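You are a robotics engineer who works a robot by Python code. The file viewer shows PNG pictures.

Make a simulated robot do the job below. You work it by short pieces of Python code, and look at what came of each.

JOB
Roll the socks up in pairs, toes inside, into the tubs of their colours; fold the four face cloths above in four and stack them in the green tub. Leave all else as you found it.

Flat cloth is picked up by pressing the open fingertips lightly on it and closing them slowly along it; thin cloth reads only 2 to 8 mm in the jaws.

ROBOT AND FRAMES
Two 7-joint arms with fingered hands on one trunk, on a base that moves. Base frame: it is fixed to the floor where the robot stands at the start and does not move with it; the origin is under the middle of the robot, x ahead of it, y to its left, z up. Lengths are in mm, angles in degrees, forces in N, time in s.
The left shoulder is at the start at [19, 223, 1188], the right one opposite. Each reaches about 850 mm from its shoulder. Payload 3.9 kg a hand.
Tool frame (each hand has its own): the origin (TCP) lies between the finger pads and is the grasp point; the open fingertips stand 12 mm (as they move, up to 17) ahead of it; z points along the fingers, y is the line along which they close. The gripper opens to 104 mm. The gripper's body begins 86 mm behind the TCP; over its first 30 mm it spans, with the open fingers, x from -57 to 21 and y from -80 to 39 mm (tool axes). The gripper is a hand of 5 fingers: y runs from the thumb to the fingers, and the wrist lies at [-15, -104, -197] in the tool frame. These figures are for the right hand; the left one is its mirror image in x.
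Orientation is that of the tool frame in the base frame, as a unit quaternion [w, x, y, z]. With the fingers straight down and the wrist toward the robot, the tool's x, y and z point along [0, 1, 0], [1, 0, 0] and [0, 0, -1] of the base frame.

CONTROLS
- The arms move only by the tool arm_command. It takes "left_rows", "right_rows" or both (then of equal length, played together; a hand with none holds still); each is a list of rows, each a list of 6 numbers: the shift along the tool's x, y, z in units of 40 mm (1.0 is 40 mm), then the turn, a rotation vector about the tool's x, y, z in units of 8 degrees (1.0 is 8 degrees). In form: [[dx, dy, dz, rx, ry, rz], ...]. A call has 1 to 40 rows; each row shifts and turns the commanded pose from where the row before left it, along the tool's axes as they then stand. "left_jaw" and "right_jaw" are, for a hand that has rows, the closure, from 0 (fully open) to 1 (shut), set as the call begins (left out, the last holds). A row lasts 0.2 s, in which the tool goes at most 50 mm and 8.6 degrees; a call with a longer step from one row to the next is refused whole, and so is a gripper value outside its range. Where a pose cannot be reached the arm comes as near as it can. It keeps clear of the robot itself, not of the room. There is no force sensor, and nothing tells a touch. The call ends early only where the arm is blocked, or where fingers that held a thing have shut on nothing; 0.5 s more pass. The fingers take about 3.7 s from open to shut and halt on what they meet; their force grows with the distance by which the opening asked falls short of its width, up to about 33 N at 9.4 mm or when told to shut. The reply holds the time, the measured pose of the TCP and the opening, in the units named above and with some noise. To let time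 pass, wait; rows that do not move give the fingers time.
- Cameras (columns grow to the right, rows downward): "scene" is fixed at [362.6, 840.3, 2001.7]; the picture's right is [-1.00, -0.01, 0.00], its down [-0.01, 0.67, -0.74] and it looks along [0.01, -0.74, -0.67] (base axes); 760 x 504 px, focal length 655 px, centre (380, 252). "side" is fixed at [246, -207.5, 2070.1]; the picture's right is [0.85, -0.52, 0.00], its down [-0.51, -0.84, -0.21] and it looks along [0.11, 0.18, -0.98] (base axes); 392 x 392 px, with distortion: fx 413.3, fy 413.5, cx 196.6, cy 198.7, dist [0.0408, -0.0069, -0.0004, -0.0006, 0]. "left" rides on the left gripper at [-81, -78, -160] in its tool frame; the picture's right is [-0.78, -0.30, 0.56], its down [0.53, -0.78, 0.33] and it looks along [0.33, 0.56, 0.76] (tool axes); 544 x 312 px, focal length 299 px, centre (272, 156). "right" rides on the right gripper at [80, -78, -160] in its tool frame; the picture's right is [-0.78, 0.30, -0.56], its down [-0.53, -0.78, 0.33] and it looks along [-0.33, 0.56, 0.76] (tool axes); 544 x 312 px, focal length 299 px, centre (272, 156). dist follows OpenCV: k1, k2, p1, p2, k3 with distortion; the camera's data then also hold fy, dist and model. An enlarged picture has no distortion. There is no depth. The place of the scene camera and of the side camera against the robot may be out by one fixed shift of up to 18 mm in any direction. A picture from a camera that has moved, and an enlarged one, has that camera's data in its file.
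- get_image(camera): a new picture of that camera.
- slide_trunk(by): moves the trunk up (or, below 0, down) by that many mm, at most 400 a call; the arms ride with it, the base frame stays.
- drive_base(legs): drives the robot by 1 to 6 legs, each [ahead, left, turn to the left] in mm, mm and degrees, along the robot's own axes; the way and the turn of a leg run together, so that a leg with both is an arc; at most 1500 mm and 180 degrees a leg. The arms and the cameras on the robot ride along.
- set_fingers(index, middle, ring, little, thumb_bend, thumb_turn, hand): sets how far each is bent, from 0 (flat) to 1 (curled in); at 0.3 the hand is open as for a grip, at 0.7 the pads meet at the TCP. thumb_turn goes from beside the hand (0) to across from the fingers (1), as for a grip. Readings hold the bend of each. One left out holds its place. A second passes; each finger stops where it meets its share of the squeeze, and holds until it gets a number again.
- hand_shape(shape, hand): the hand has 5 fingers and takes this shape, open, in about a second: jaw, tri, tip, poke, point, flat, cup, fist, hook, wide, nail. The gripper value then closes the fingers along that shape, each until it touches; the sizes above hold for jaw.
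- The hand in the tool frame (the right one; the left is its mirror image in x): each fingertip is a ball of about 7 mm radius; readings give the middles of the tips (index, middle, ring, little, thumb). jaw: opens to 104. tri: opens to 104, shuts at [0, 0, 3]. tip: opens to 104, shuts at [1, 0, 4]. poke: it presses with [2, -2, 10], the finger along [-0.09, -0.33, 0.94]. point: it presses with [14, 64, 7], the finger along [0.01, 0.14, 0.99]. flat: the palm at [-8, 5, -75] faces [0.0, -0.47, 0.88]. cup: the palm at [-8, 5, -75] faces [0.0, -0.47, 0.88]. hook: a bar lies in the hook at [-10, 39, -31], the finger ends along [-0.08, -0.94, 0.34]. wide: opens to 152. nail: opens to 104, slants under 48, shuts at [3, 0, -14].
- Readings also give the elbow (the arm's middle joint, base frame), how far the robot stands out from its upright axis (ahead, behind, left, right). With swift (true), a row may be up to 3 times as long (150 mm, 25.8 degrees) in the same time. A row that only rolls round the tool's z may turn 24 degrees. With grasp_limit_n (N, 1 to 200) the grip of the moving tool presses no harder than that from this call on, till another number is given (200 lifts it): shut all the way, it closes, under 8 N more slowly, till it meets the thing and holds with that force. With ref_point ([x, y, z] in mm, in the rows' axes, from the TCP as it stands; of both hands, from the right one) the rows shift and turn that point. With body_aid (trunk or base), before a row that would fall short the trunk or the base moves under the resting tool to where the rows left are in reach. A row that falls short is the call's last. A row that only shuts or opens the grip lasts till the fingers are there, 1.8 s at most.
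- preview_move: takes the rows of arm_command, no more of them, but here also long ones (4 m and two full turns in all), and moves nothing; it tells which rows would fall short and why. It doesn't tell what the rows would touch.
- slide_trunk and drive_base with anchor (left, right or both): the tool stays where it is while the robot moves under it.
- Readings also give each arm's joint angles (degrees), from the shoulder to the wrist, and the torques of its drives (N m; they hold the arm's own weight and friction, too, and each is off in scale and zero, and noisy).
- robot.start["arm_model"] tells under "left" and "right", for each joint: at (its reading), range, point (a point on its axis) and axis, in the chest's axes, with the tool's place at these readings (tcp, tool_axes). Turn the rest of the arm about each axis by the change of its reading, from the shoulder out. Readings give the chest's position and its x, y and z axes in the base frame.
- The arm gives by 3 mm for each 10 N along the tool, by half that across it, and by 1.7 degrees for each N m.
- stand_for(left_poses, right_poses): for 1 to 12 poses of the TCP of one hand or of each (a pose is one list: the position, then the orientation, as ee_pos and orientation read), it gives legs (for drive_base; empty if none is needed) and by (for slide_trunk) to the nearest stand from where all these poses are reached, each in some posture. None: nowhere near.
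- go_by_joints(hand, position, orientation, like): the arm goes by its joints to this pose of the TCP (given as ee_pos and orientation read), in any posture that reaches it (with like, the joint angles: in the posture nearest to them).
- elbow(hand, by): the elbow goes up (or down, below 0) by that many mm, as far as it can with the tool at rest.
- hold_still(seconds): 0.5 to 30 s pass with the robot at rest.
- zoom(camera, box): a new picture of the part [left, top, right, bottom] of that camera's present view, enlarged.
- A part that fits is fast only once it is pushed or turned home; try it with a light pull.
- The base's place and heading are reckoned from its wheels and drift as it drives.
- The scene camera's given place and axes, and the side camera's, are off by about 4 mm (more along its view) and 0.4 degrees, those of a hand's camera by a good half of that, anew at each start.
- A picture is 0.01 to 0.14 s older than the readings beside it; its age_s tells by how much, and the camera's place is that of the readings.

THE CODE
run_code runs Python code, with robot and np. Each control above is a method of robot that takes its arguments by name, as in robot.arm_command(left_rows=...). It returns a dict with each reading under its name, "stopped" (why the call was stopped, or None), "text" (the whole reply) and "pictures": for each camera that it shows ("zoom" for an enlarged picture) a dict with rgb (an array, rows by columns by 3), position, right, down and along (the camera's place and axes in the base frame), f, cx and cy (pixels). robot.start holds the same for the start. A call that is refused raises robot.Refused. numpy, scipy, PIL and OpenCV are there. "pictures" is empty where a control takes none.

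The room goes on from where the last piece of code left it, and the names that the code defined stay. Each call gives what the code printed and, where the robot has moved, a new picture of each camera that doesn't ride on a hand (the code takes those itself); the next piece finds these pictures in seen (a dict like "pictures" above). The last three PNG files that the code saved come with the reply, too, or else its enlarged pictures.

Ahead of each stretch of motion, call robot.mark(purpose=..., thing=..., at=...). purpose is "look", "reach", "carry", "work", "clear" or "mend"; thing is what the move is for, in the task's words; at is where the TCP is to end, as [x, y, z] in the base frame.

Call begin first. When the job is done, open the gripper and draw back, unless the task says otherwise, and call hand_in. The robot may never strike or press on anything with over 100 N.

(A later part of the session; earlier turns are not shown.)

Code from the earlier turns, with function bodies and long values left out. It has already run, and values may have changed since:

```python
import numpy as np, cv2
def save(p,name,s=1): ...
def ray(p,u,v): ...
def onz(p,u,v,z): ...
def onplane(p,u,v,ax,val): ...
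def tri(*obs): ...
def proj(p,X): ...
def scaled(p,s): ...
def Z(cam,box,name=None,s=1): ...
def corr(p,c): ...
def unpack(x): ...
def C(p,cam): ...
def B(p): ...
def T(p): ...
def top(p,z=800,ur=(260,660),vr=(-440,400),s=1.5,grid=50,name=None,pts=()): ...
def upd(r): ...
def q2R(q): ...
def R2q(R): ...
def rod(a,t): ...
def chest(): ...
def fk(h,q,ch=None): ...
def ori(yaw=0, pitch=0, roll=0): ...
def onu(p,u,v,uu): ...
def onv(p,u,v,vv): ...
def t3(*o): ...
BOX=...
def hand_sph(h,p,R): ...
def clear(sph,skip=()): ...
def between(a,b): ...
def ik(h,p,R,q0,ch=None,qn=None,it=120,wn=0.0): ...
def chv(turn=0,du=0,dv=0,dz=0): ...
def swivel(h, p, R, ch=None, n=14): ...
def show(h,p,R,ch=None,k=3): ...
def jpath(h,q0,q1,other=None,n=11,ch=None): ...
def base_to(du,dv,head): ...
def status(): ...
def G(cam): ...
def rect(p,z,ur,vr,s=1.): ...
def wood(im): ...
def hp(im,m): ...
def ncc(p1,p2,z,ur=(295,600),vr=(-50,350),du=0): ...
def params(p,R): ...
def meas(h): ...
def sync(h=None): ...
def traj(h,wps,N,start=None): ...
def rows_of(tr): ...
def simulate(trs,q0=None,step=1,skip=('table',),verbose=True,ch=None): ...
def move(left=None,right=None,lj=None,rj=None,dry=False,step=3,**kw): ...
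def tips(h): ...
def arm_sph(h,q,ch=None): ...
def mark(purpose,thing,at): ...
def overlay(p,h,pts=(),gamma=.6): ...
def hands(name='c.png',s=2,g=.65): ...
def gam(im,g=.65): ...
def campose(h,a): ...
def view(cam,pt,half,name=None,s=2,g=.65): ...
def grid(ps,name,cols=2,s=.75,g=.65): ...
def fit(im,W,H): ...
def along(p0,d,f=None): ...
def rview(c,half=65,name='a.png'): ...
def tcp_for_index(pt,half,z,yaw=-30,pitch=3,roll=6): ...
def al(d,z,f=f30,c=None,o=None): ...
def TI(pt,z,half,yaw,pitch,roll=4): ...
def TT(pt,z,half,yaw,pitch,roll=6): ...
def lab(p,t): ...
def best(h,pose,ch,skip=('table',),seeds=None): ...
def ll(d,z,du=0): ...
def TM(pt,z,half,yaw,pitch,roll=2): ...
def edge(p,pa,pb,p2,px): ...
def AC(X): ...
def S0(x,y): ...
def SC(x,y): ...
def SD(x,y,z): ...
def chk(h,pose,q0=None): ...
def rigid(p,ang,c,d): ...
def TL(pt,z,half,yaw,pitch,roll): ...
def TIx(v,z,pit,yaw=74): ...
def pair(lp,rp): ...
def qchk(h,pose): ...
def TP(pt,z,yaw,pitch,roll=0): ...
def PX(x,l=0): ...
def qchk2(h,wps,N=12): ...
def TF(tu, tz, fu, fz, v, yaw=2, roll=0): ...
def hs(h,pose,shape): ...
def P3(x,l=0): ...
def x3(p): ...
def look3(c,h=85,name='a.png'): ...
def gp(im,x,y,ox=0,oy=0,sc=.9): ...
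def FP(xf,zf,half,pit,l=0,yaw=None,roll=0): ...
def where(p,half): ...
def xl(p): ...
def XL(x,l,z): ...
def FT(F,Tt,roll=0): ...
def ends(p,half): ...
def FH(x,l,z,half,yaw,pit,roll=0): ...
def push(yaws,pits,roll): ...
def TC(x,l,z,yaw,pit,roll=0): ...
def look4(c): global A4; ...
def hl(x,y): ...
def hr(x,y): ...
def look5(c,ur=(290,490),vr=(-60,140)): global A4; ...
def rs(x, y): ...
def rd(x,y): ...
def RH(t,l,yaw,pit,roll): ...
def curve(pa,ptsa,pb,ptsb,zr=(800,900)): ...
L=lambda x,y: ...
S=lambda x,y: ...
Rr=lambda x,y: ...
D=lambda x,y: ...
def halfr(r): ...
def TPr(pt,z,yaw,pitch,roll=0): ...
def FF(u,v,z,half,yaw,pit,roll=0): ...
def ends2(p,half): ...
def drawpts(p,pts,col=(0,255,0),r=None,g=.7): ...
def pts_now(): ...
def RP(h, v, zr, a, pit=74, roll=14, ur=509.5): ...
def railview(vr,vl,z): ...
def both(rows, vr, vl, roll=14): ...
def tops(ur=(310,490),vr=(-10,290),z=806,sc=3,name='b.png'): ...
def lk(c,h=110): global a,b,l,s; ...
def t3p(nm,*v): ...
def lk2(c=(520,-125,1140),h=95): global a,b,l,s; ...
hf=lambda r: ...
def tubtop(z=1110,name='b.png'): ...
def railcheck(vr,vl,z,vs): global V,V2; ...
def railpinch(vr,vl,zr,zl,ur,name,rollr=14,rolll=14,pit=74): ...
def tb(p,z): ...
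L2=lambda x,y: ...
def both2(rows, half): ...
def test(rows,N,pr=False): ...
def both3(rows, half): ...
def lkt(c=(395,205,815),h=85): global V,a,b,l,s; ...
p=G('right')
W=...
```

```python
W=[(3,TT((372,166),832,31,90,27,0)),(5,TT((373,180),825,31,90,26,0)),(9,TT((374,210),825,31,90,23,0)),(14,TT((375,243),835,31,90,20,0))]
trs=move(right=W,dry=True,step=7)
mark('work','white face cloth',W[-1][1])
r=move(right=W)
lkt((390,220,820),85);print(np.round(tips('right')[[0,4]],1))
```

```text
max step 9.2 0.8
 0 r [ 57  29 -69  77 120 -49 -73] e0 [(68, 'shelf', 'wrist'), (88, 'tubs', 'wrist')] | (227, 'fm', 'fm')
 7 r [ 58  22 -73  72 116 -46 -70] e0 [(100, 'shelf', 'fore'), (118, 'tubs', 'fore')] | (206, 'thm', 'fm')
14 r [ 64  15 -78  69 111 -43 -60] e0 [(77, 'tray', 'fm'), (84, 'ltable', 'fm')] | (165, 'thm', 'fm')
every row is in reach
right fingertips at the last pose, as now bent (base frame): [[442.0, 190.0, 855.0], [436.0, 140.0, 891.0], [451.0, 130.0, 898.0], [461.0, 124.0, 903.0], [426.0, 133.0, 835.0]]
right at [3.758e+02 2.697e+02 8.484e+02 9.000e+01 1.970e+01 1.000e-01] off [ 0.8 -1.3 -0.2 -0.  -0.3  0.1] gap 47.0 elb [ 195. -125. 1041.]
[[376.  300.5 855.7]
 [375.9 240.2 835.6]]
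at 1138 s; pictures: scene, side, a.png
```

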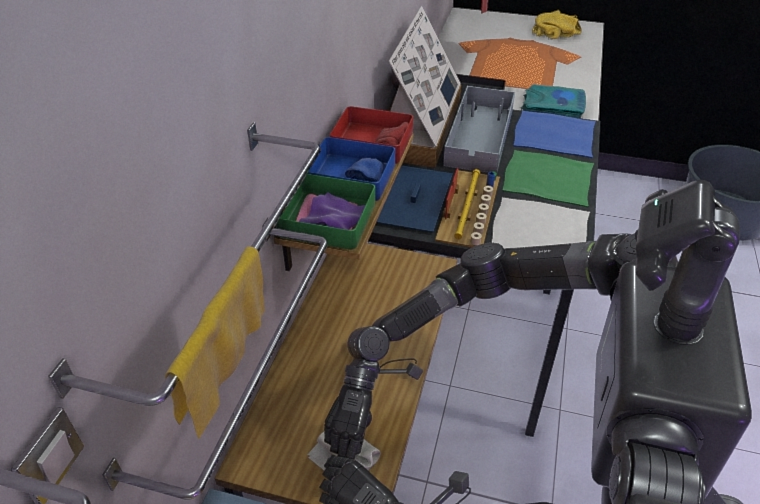

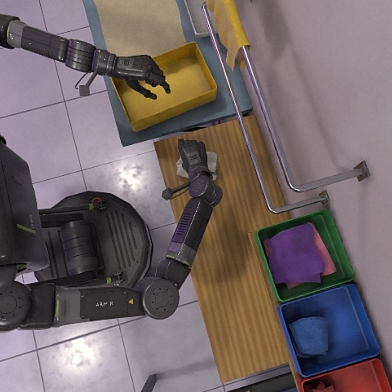

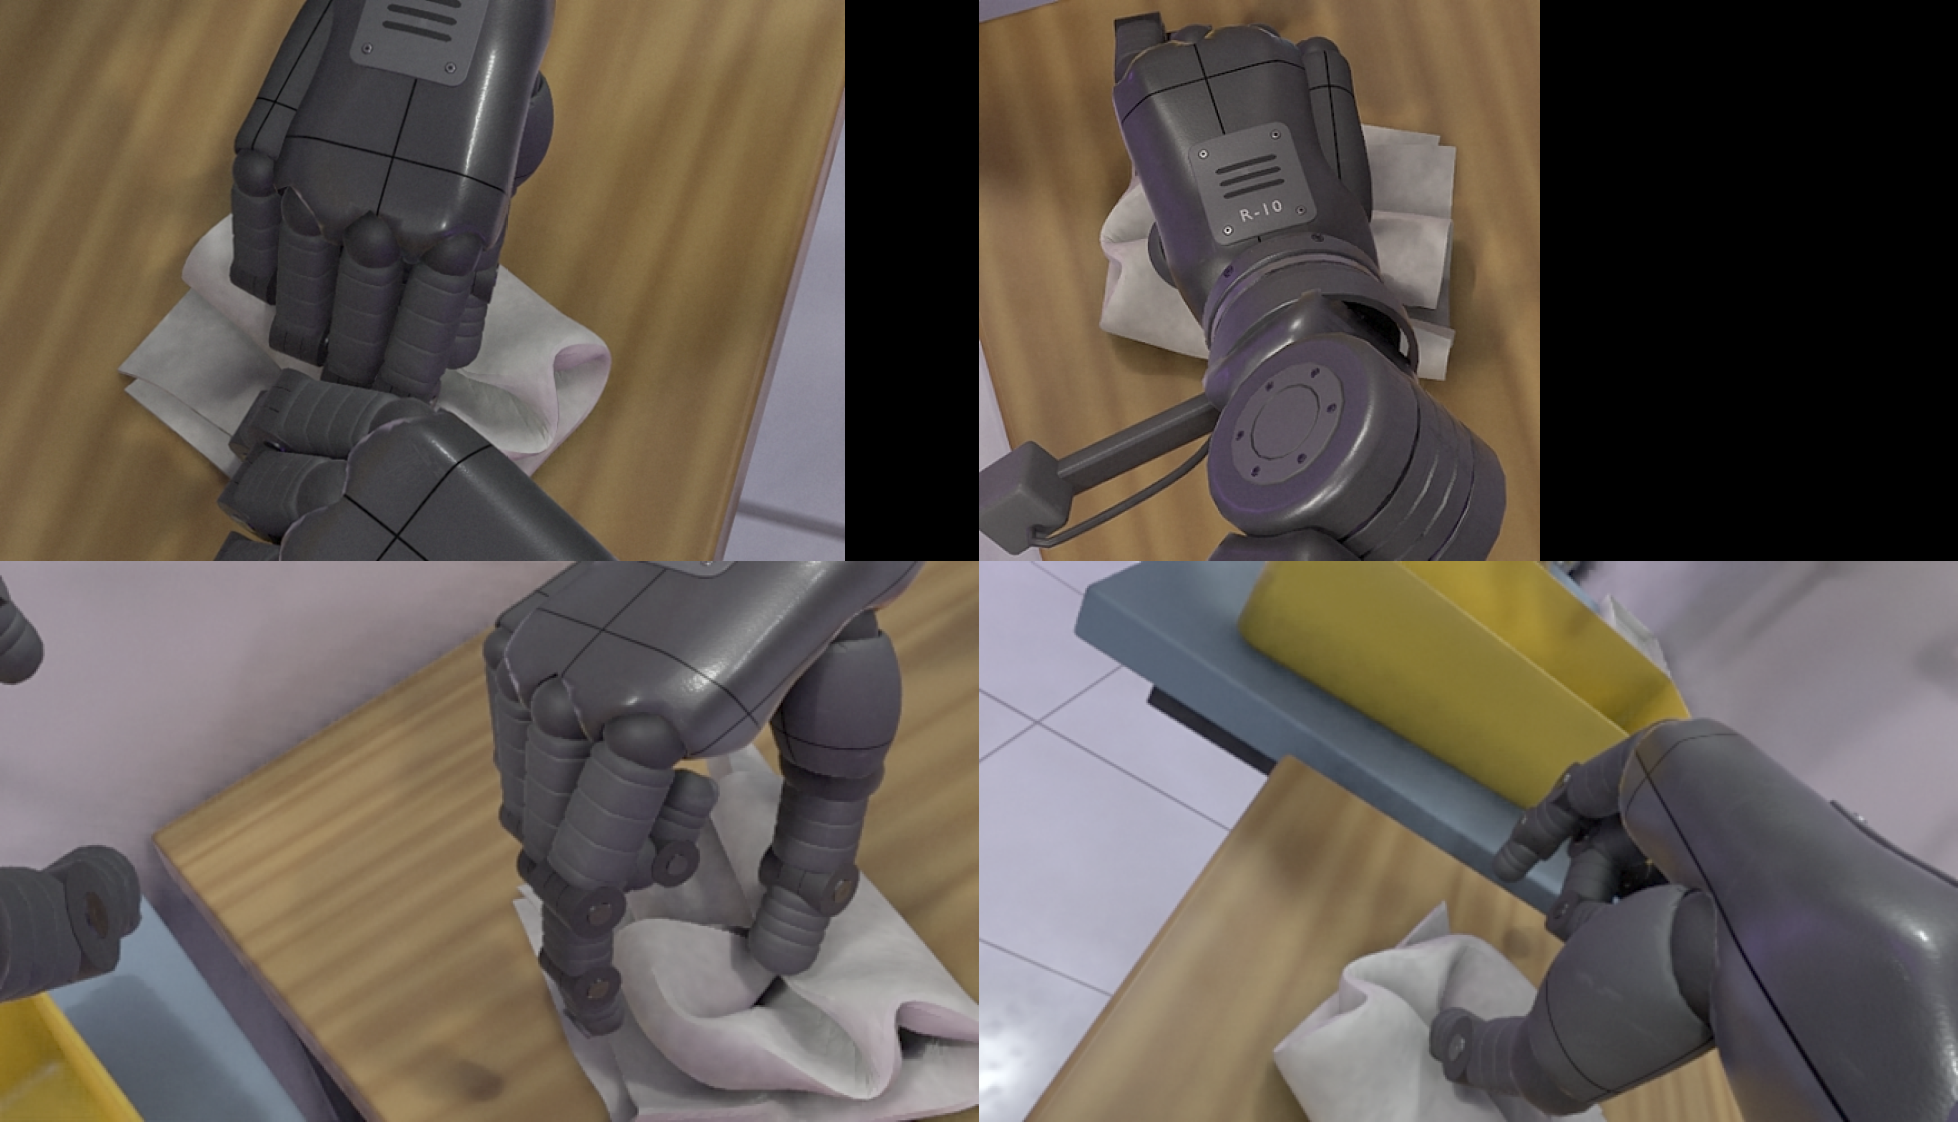

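```python
tops(ur=(310,490),vr=(130,330),z=812,sc=4.5)
V=[view('scene',(390,235,820),85,s=1),view('side',(390,235,820),95,s=1),view('left',(385,250,820),62,s=1),view('right',(375,245,820),55,s=1)]
grid(V,'a.png',cols=2,s=.9);a,s,l,b=V
save(np.array(top(view('left',(390,240,812),95,s=1.5),z=812,ur=(310,490),vr=(130,330),s=4.5,grid=20)),'c.png')
```

```text
at 1138 s; pictures: b.png, a.png, c.png
```

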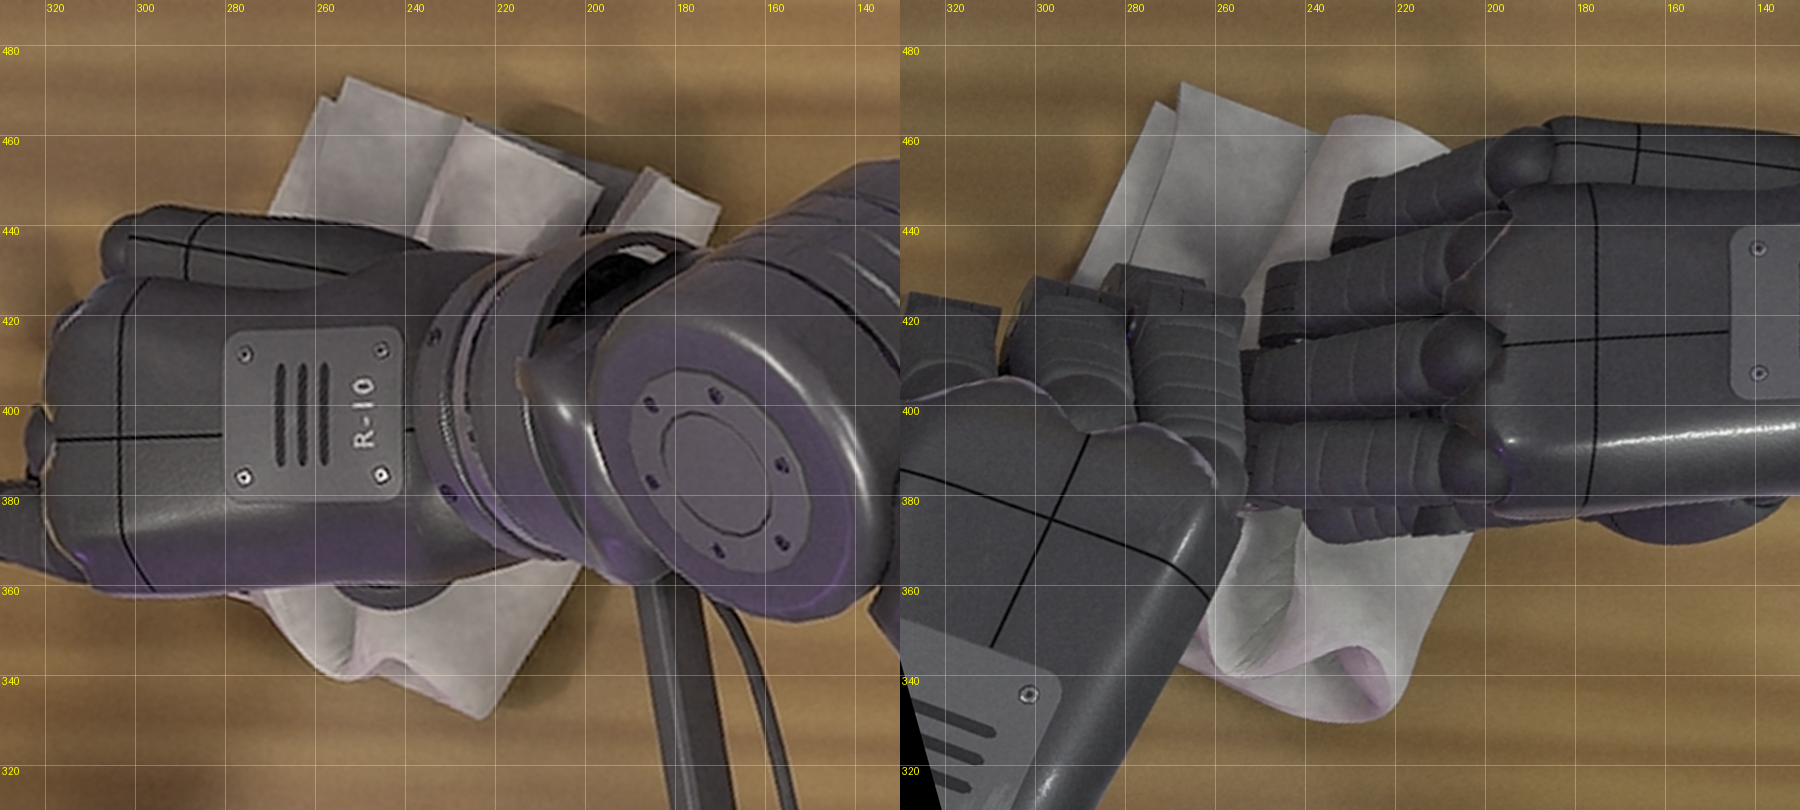

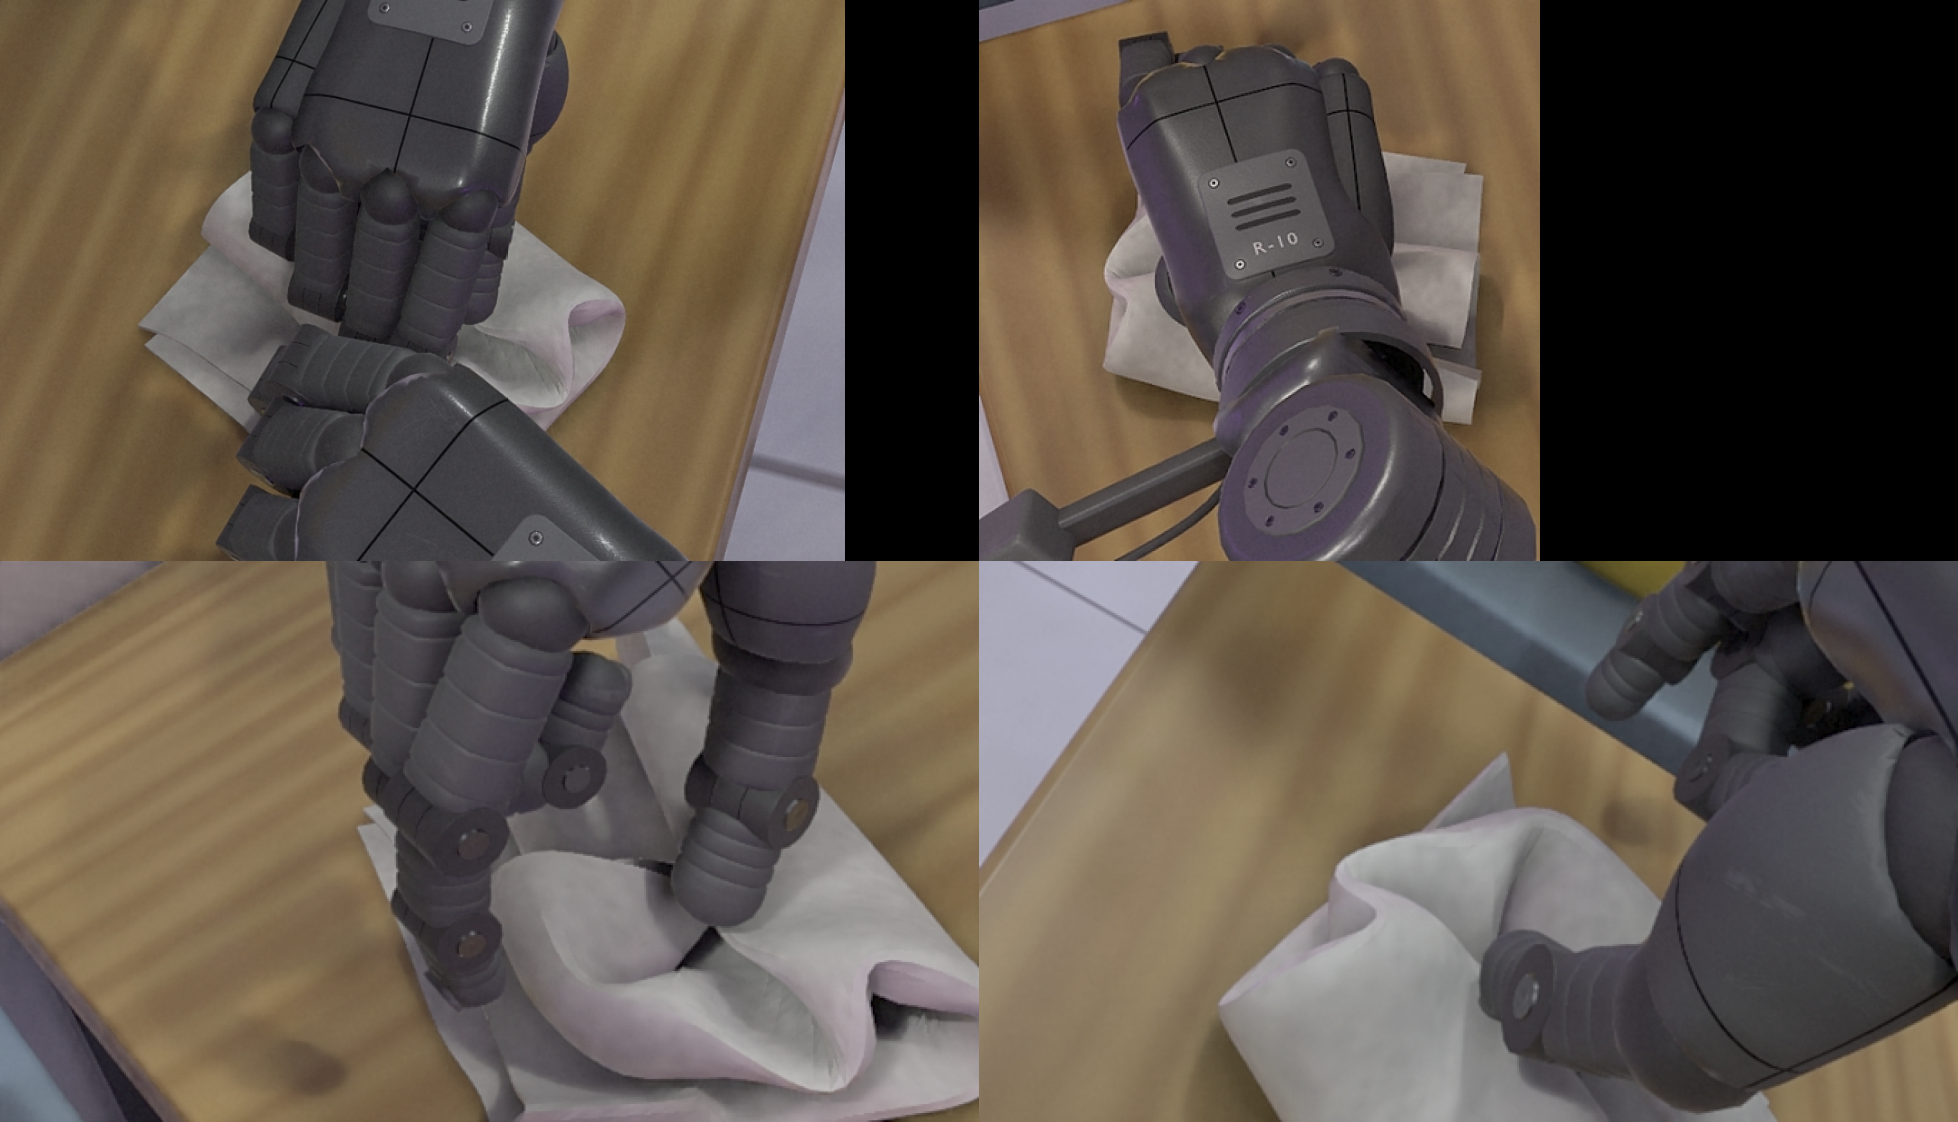

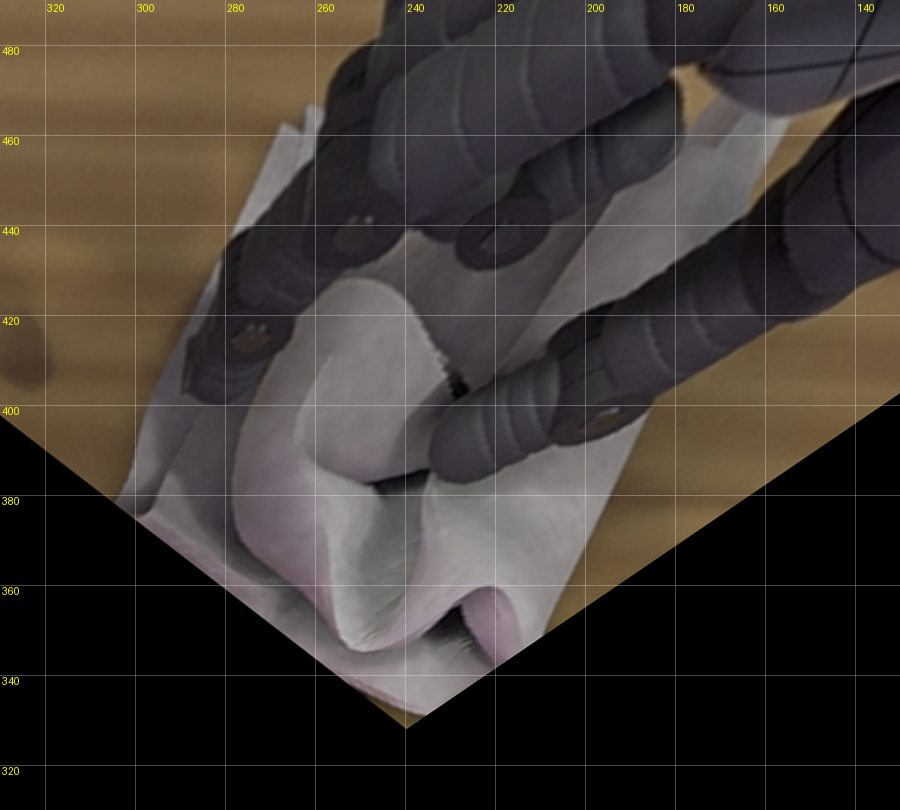

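```python
W=[(3,TT((374,233),860,31,88,21,0)),(7,TT((373,200),878,31,78,23,2)),(11,TT((376,165),868,31,67,24,4))]
trs=move(right=W,dry=True,step=11)
mark('mend','white face cloth',W[-1][1])
r=move(right=W)
lkt((400,230,820),85);print(np.round(tips('right')[[0,4]],1))
tops(ur=(310,490),vr=(130,330),z=815,sc=4.5)
```

```text
max step 12.8 3.4
 0 r [ 63  15 -78  70 110 -44 -60] e0 [(77, 'tray', 'fm'), (84, 'ltable', 'fm')] | (166, 'thm', 'fm')
11 r [ 66  34 -83  91  98 -25 -30] e0 [(87, 'shelf', 'wrist'), (102, 'tubs', 'wrist')] | (213, 'fm', 'fm')
every row is in reach
right fingertips at the last pose, as now bent (base frame): [[442.0, 103.0, 892.0], [419.0, 55.0, 924.0], [429.0, 40.0, 929.0], [436.0, 30.0, 934.0], [406.0, 58.0, 868.0]]
right at [387.7 188.1 883.7  67.   23.6   4. ] off [ 1.  -1.7  0.2  0.  -0.4 -0. ] gap 47.0 elb [ 166. -224. 1069.]
[[399.4 215.9 893. ]
 [376.5 161.8 868.9]]
at 1140 s; pictures: scene, side, a.png, b.png
```

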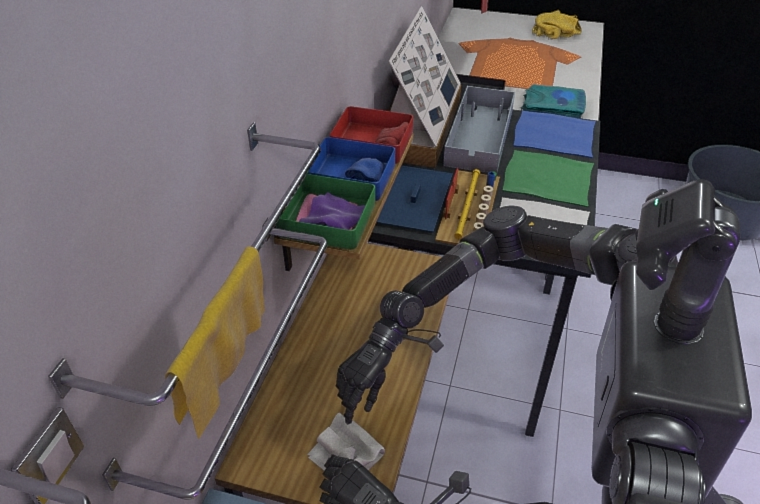

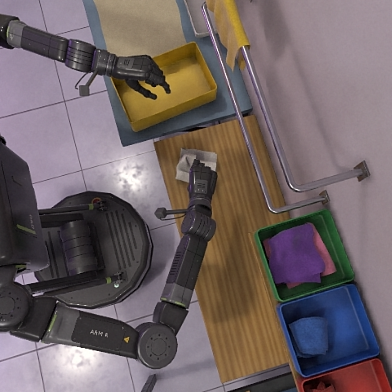

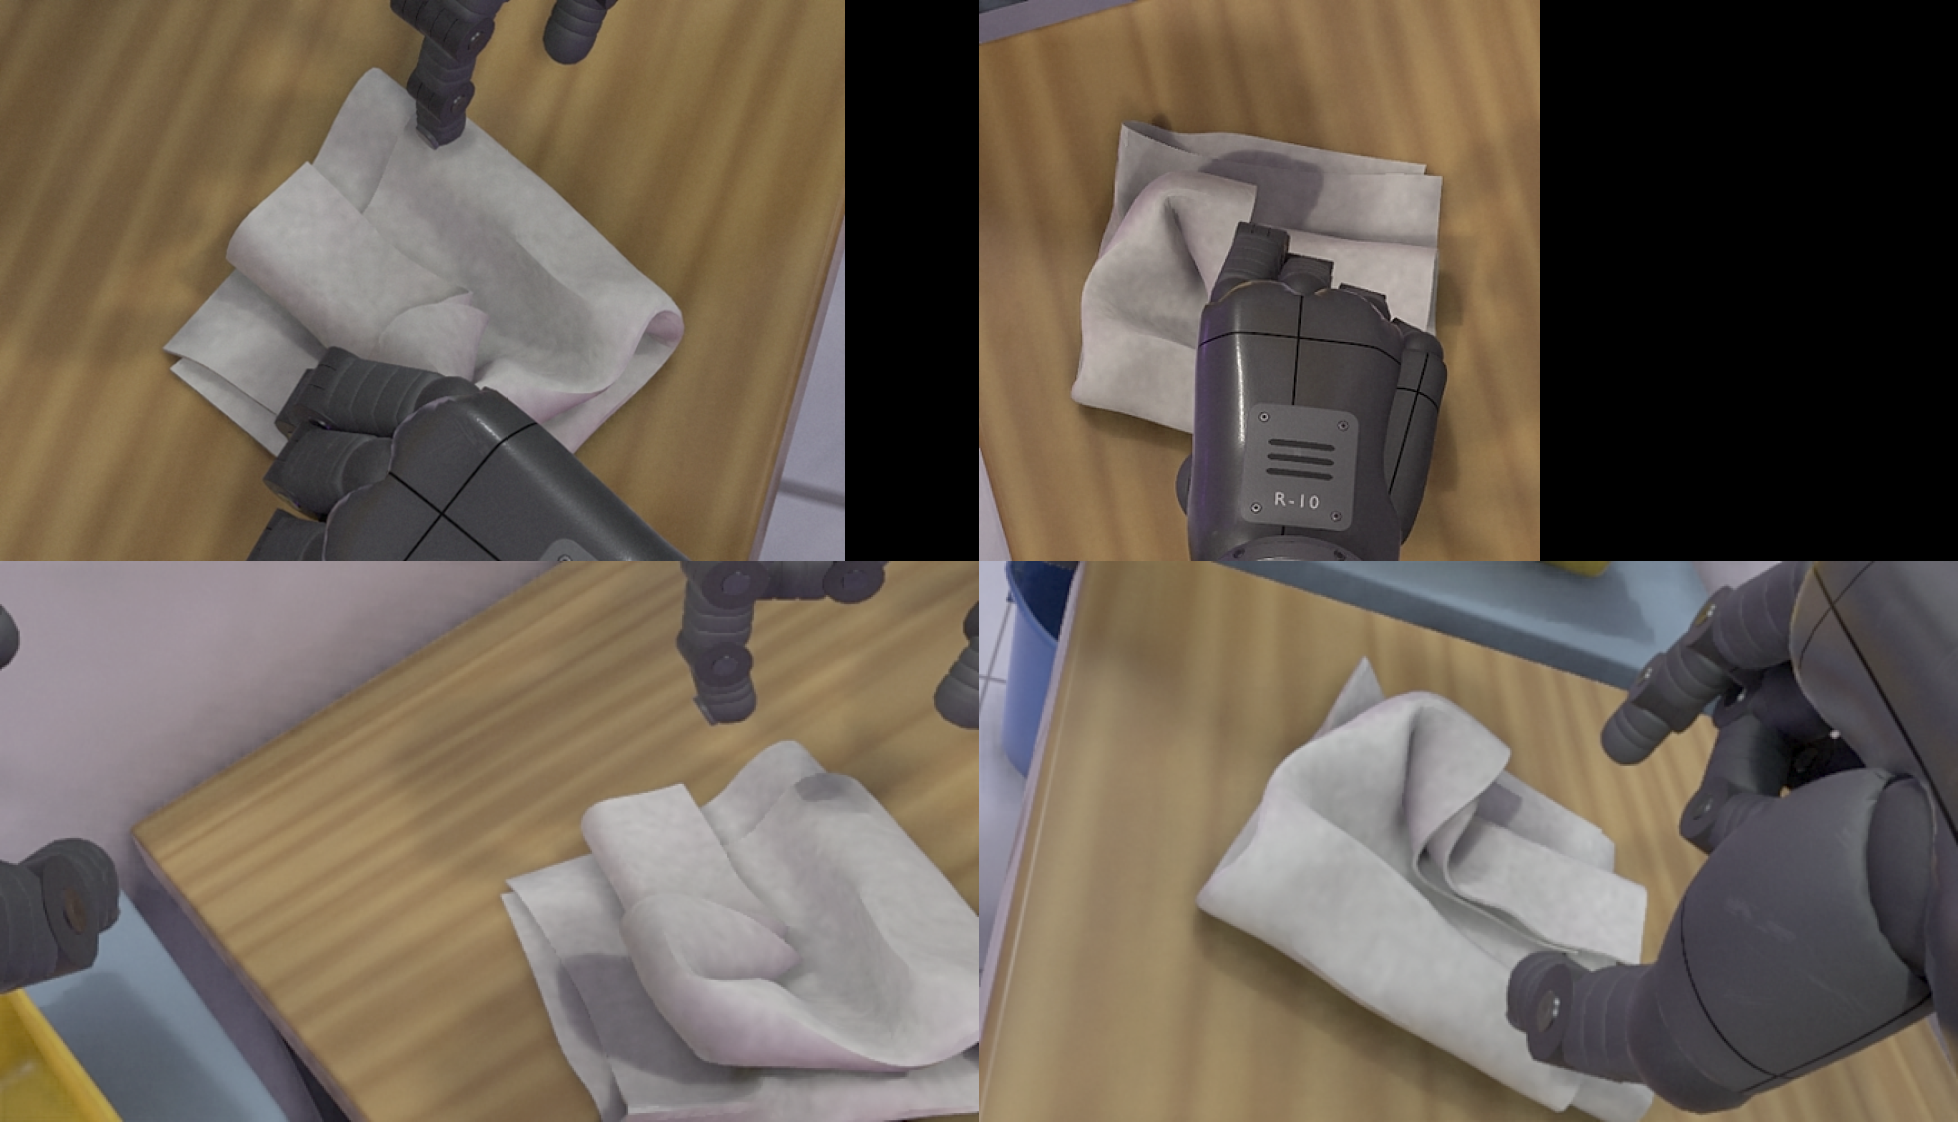

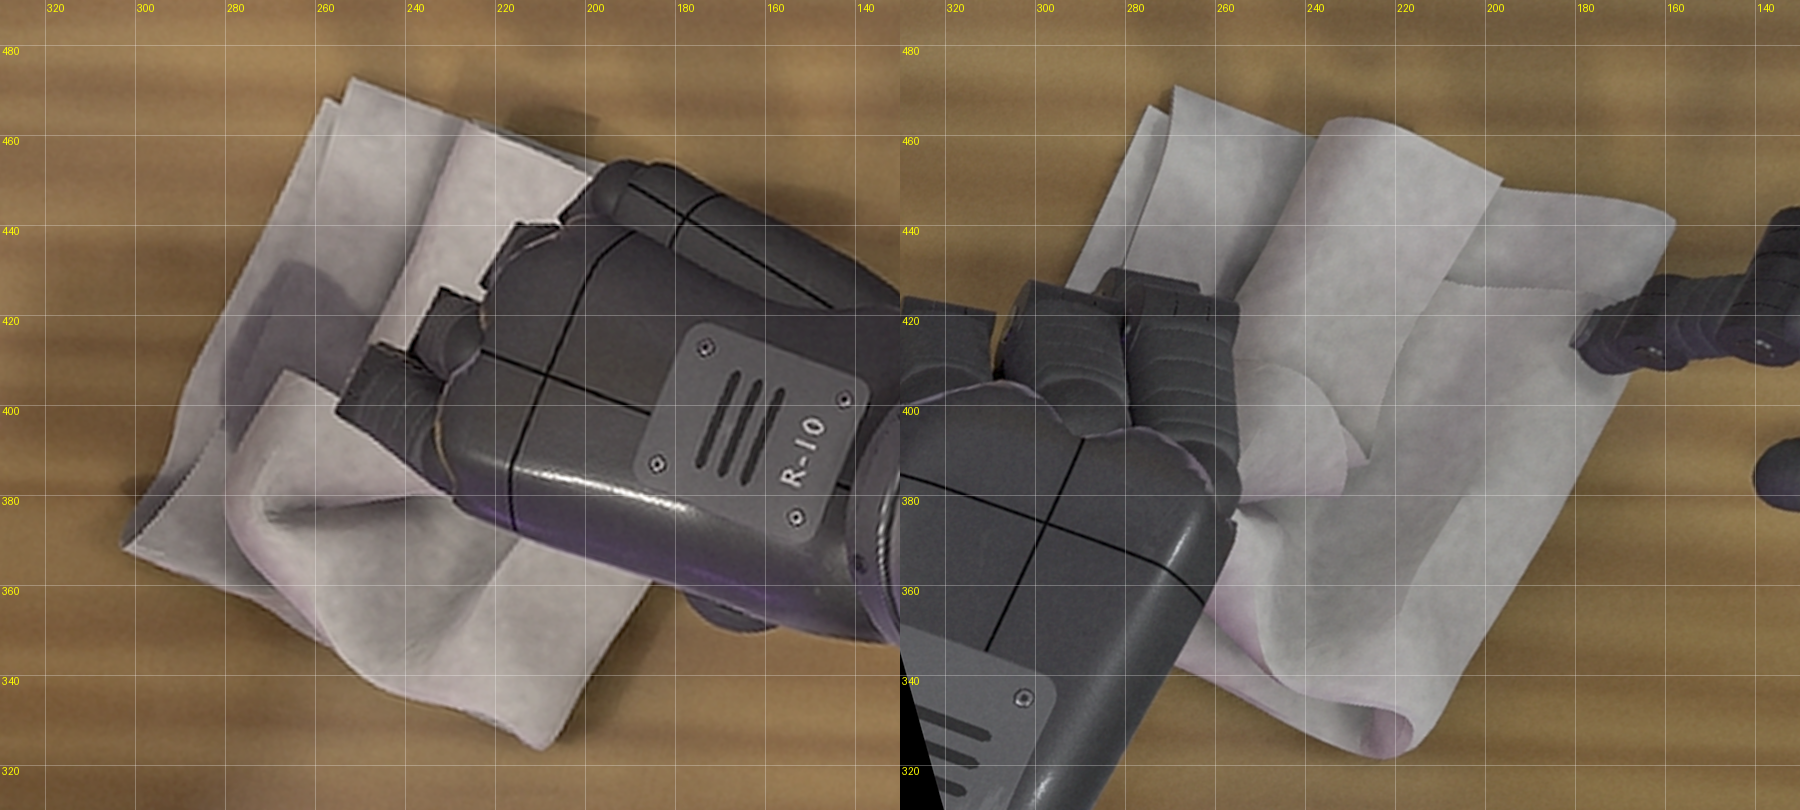

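```python
t3p('dcorner',S(682,318),D(1072,397),Rr(1197,900))
t3p('dcorner r/s',S(682,318),Rr(1197,900))
t3p('outer hem at loop',S(415,110),L(800,772),Rr(1565,1110))
t3p('inner hem at loop',S(375,68),L(792,741))
t3p('flap hem back',S(307,162),L(684,785),Rr(1641,962))
t3p('pleat tip',S(470,293),Rr(1447,890))
t3p('corner tip',S(487,315),L(797,955),Rr(1418,865))
t3p('left F1',D(1125,122),Rr(1366,657))
t3p('left hem',D(1441,177),L(506,880),S(164,348))
i1=top(view('right',(390,215,815),85,s=1.5),z=812,ur=(310,490),vr=(130,330),s=4.5,grid=20);i2=top(view('right',(390,215,815),85,s=1.5),z=822,ur=(310,490),vr=(130,330),s=4.5,grid=20)
save(np.hstack([np.array(i1),np.array(i2)]),'b.png')
```

```text
dcorner [325. 212. 806.] [0.3, 1.6, 1.8]
dcorner r/s [326. 212. 805.] [0.9, 0.9]
outer hem at loop [430. 161. 807.] [4.8, 8.8, 5.3]
inner hem at loop [438. 162. 825.] [1.8, 1.8]
flap hem back [452. 195. 820.] [3.9, 1.5, 3.1]
pleat tip [393. 221. 809.] [3.6, 3.6]
corner tip [385. 227. 812.] [3.9, 2.2, 1.9]
left F1 [370. 300. 821.] [1.3, 1.3]
left hem [476. 258. 801.] [1.7, 2.8, 3.0]
at 1140 s; pictures: b.png
```

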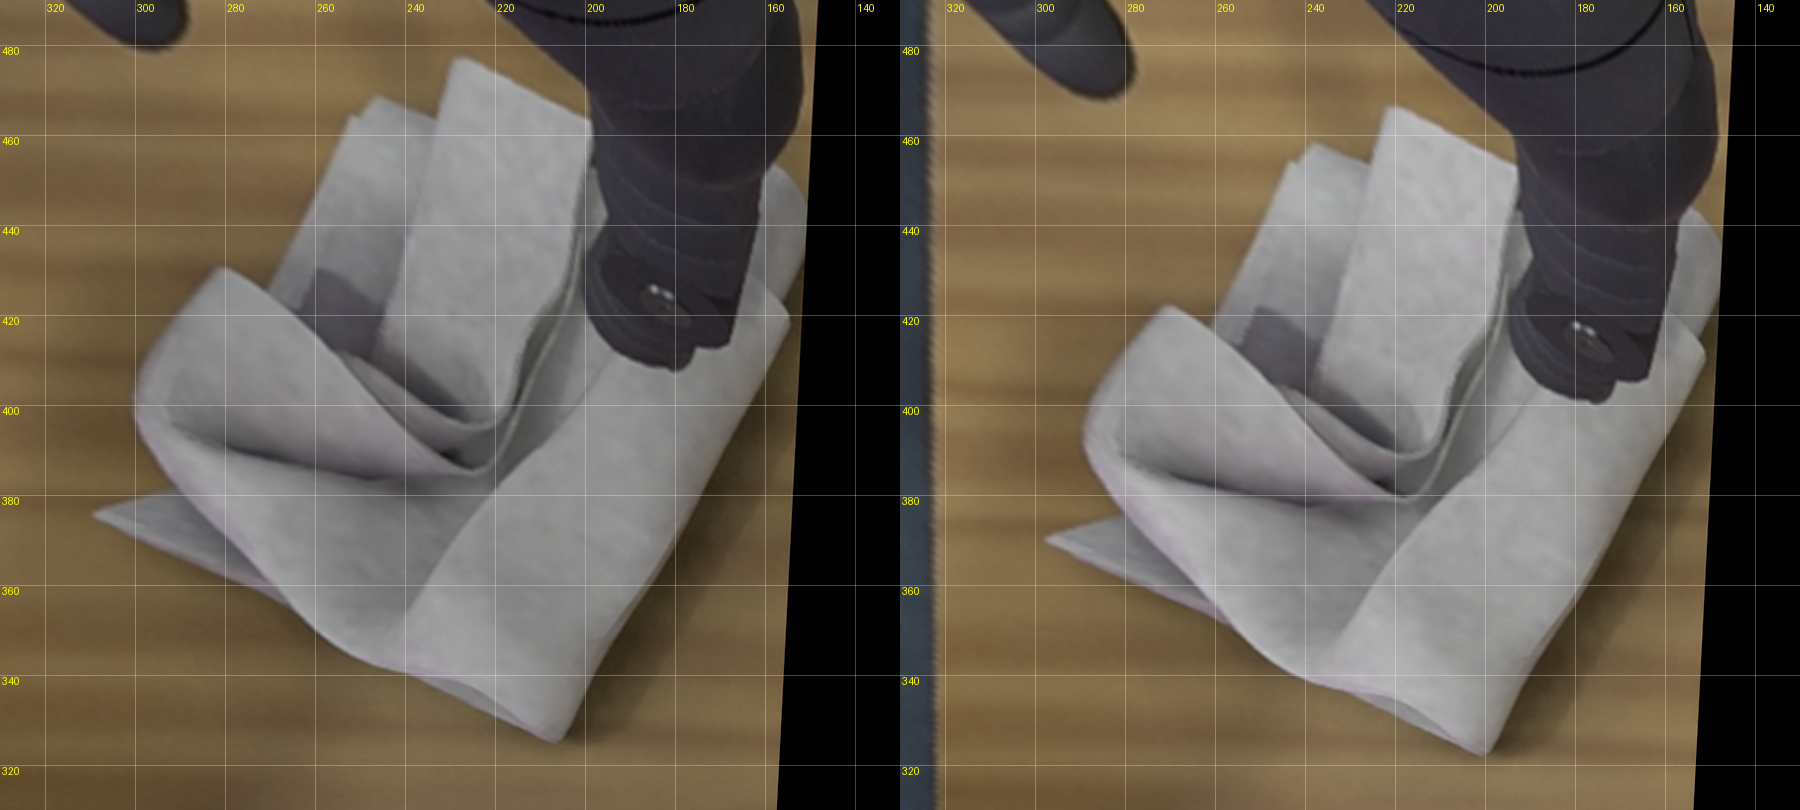

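```python
def chk(h,wps,start=None,step=3,skip=('table',),q0=None):
    tr=traj(h,wps,wps[-1][0],start=start);R_=np.array(rows_of(tr));print('max step',round(np.linalg.norm(R_[:,:3],axis=1).max()*40,1),round(np.linalg.norm(R_[:,3:],axis=1).max()*8,1))
    return simulate({h:tr},step=step,skip=skip,q0=q0)
for roll in (-15,-25):
    print(roll)
    chk('right',[(6,[386,192,813,65,2,roll]),(14,[380,185,950,68,22,roll]),(22,[345,60,1080,75,35,roll]),(30,[370,-60,1250,82,40,roll]),(36,[500,-70,1275,88,40,roll]),(40,[540,-70,1255,90,38,roll]),(46,[540,-115,1180,90,26,roll]),(52,[540,-163,1134,90,12,roll])],step=4)
print(BOX.keys())
```

```text
-15
max step 32.2 7.1
 0 r [ 66  34 -83  91  98 -25 -30] e0 [(87, 'shelf', 'wrist'), (102, 'tubs', 'wrist')] | (213, 'fm', 'fm')
 4 r [ 71  27 -93  93  52 -35  12] e0 [(134, 'ltable', 'fm'), (139, 'shelf', 'fore')] | (230, 'thm', 'kn')
 8 r [ 70  25 -94  95  44 -41  16] e0 [(129, 'ltable', 'fm'), (142, 'tray', 'fm')] | (226, 'thm', 'kn')
12 r [ 72  34 -88 106  43 -35  18] e0 [(145, 'shelf', 'fore'), (153, 'tubs', 'fore')] | (193, 'fm', 'fm')
16 r [ 76  43 -85 113  49 -28  16] e0 [(113, 'lrail2', 'lit'), (137, 'shelf', 'flange')] | (184, 'fm', 'fm')
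20 r [ 92  60 -97 120  87 -13 -14] e0 [(109, 'shelf', 'palm'), (111, 'lrail2', 'lit')] | (260, 'fm', 'fm')
24 r [ 85  71 -76 115 132 -30 -55] e0 [(89, 'tubs', 'kn'), (115, 'shelf', 'thm')] | (349, 'fm', 'fm')
28 r [ 90  71 -67 100 146 -51 -60] e0 [(115, 'tubs', 'thm'), (117, 'uprail', 'lit')] | (451, 'fm', 'fm')
32 r [ 95  61 -66  81 147 -64 -64] e0 [(72, 'uprail', 'lit'), (75, 'urail2', 'lit')] | (489, 'fm', 'fm')
36 r [101  37 -67  36 145 -85 -77] e0 [(29, 'uprail', 'fm'), (32, 'urail2', 'fm')] | (493, 'cam', 'up')
40 r [106  21 -67   4 141 -98 -89] e17 [(36, 'uprail', 'fm'), (40, 'urail2', 'fm')] | (461, 'cam', 'up')
44 r [ 103   23  -68    4  135 -100  -94] e16 [(38, 'tubs', 'thm'), (66, 'wall', 'lit')] | (463, 'cam', 'up')
48 r [ 102   24  -70    4  127 -101 -100] e18 [(5, 'tubs', 'thm'), (66, 'shelf', 'thm')] | (465, 'cam', 'up')
52 r [ 102   25  -71    4  119 -100 -104] e20 [(-11, 'tubs', 'thm'), (49, 'shelf', 'thm')] | (466, 'cam', 'up')
-25
max step 32.2 8.9
 0 r [ 66  34 -83  91  98 -25 -30] e0 [(87, 'shelf', 'wrist'), (102, 'tubs', 'wrist')] | (213, 'fm', 'fm')
 4 r [ 66  27 -90  97  37 -41  17] e0 [(132, 'ltable', 'fm'), (143, 'tray', 'fm')] | (225, 'thm', 'kn')
 8 r [ 65  24 -90  99  27 -49  20] e0 [(126, 'ltable', 'fm'), (140, 'tray', 'fm')] | (221, 'thm', 'kn')
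12 r [ 66  33 -84 110  25 -44  24] e0 [(158, 'tray', 'fm'), (161, 'lrail2', 'kn')] | (192, 'fm', 'fm')
16 r [ 69  41 -80 118  28 -37  25] e0 [(119, 'lrail2', 'lit'), (163, 'shelf', 'flange')] | (182, 'fm', 'fm')
20 r [ 77  60 -82 126  44 -21  17] e0 [(121, 'lrail2', 'lit'), (127, 'shelf', 'palm')] | (257, 'fm', 'fm')
24 r [ 97  74 -92 123 119 -16 -47] e0 [(103, 'tubs', 'kn'), (120, 'shelf', 'thm')] | (346, 'fm', 'fm')
28 r [ 98  76 -77 108 143 -38 -63] e0 [(119, 'tubs', 'thm'), (125, 'uprail', 'lit')] | (447, 'fm', 'fm')
32 r [100  67 -74  90 148 -51 -68] e0 [(81, 'uprail', 'lit'), (83, 'urail2', 'lit')] | (486, 'fm', 'fm')
36 r [101  47 -73  55 150 -68 -79] e0 [(30, 'uprail', 'fm'), (34, 'urail2', 'fm')] | (510, 'fm', 'fm')
40 r [102  35 -74  33 149 -79 -88] e0 [(38, 'uprail', 'fm'), (44, 'urail2', 'fm')] | (489, 'cam', 'up')
44 r [100  37 -76  33 145 -80 -92] e0 [(36, 'tubs', 'thm'), (61, 'wall', 'lit')] | (492, 'cam', 'up')
48 r [100  37 -80  30 140 -83 -98] e0 [(2, 'tubs', 'thm'), (61, 'wall', 'lit')] | (492, 'cam', 'up')
52 r [ 101   37  -84   28  135  -85 -102] e0 [(-11, 'tubs', 'thm'), (47, 'shelf', 'thm')] | (492, 'cam', 'up')
dict_keys(['wall', 'table', 'shelf', 'tubs', 'lowrail', 'upcloth', 'uprail', 'ltable', 'rtable', 'tray', 'bracket', 'lrail2', 'urail2'])
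at 1140 s; pictures: none, as the robot has not moved
```

```python
W=[(5,[384,189,850,66,10,-15]),(9,[384.5,191,824,65.5,4,-24]),(12,[384.5,191,813.2,65.5,3,-25])]
trs=move(right=W,dry=True,step=4)
mark('mend','white face cloth',W[-1][1])
r=move(right=W,rj=0.75)
lkt((388,195,815),65);print(np.round(tips('right')[[0,4]],1))
```

```text
max step 8.9 6.2
 0 r [ 66  34 -83  91  98 -25 -30] e0 [(87, 'shelf', 'wrist'), (102, 'tubs', 'wrist')] | (213, 'fm', 'fm')
 4 r [ 69  31 -90  98  49 -33  12] e0 [(139, 'shelf', 'fore'), (149, 'ltable', 'fm')] | (221, 'fm', 'kn')
 8 r [ 66  25 -91  99  30 -47  19] e0 [(128, 'ltable', 'fm'), (141, 'tray', 'fm')] | (222, 'thm', 'kn')
12 r [ 65  24 -92  97  27 -48  20] e0 [(124, 'ltable', 'fm'), (139, 'tray', 'fm')] | (229, 'thm', 'kn')
every row is in reach
right fingertips at the last pose, as now bent (base frame): [[443.0, 104.0, 811.0], [408.0, 84.0, 859.0], [415.0, 74.0, 873.0], [419.0, 68.0, 883.0], [402.0, 56.0, 809.0]]
right at [385.  189.3 813.4  65.6   2.6 -24.9] off [ 0.5 -1.7  0.2  0.1 -0.4  0.1] gap 25.9 elb [ 184. -170. 1050.]
[[394.5 206.7 811.6]
 [377.7 169.9 809.8]]
at 1143 s; pictures: scene, side, a.png
```

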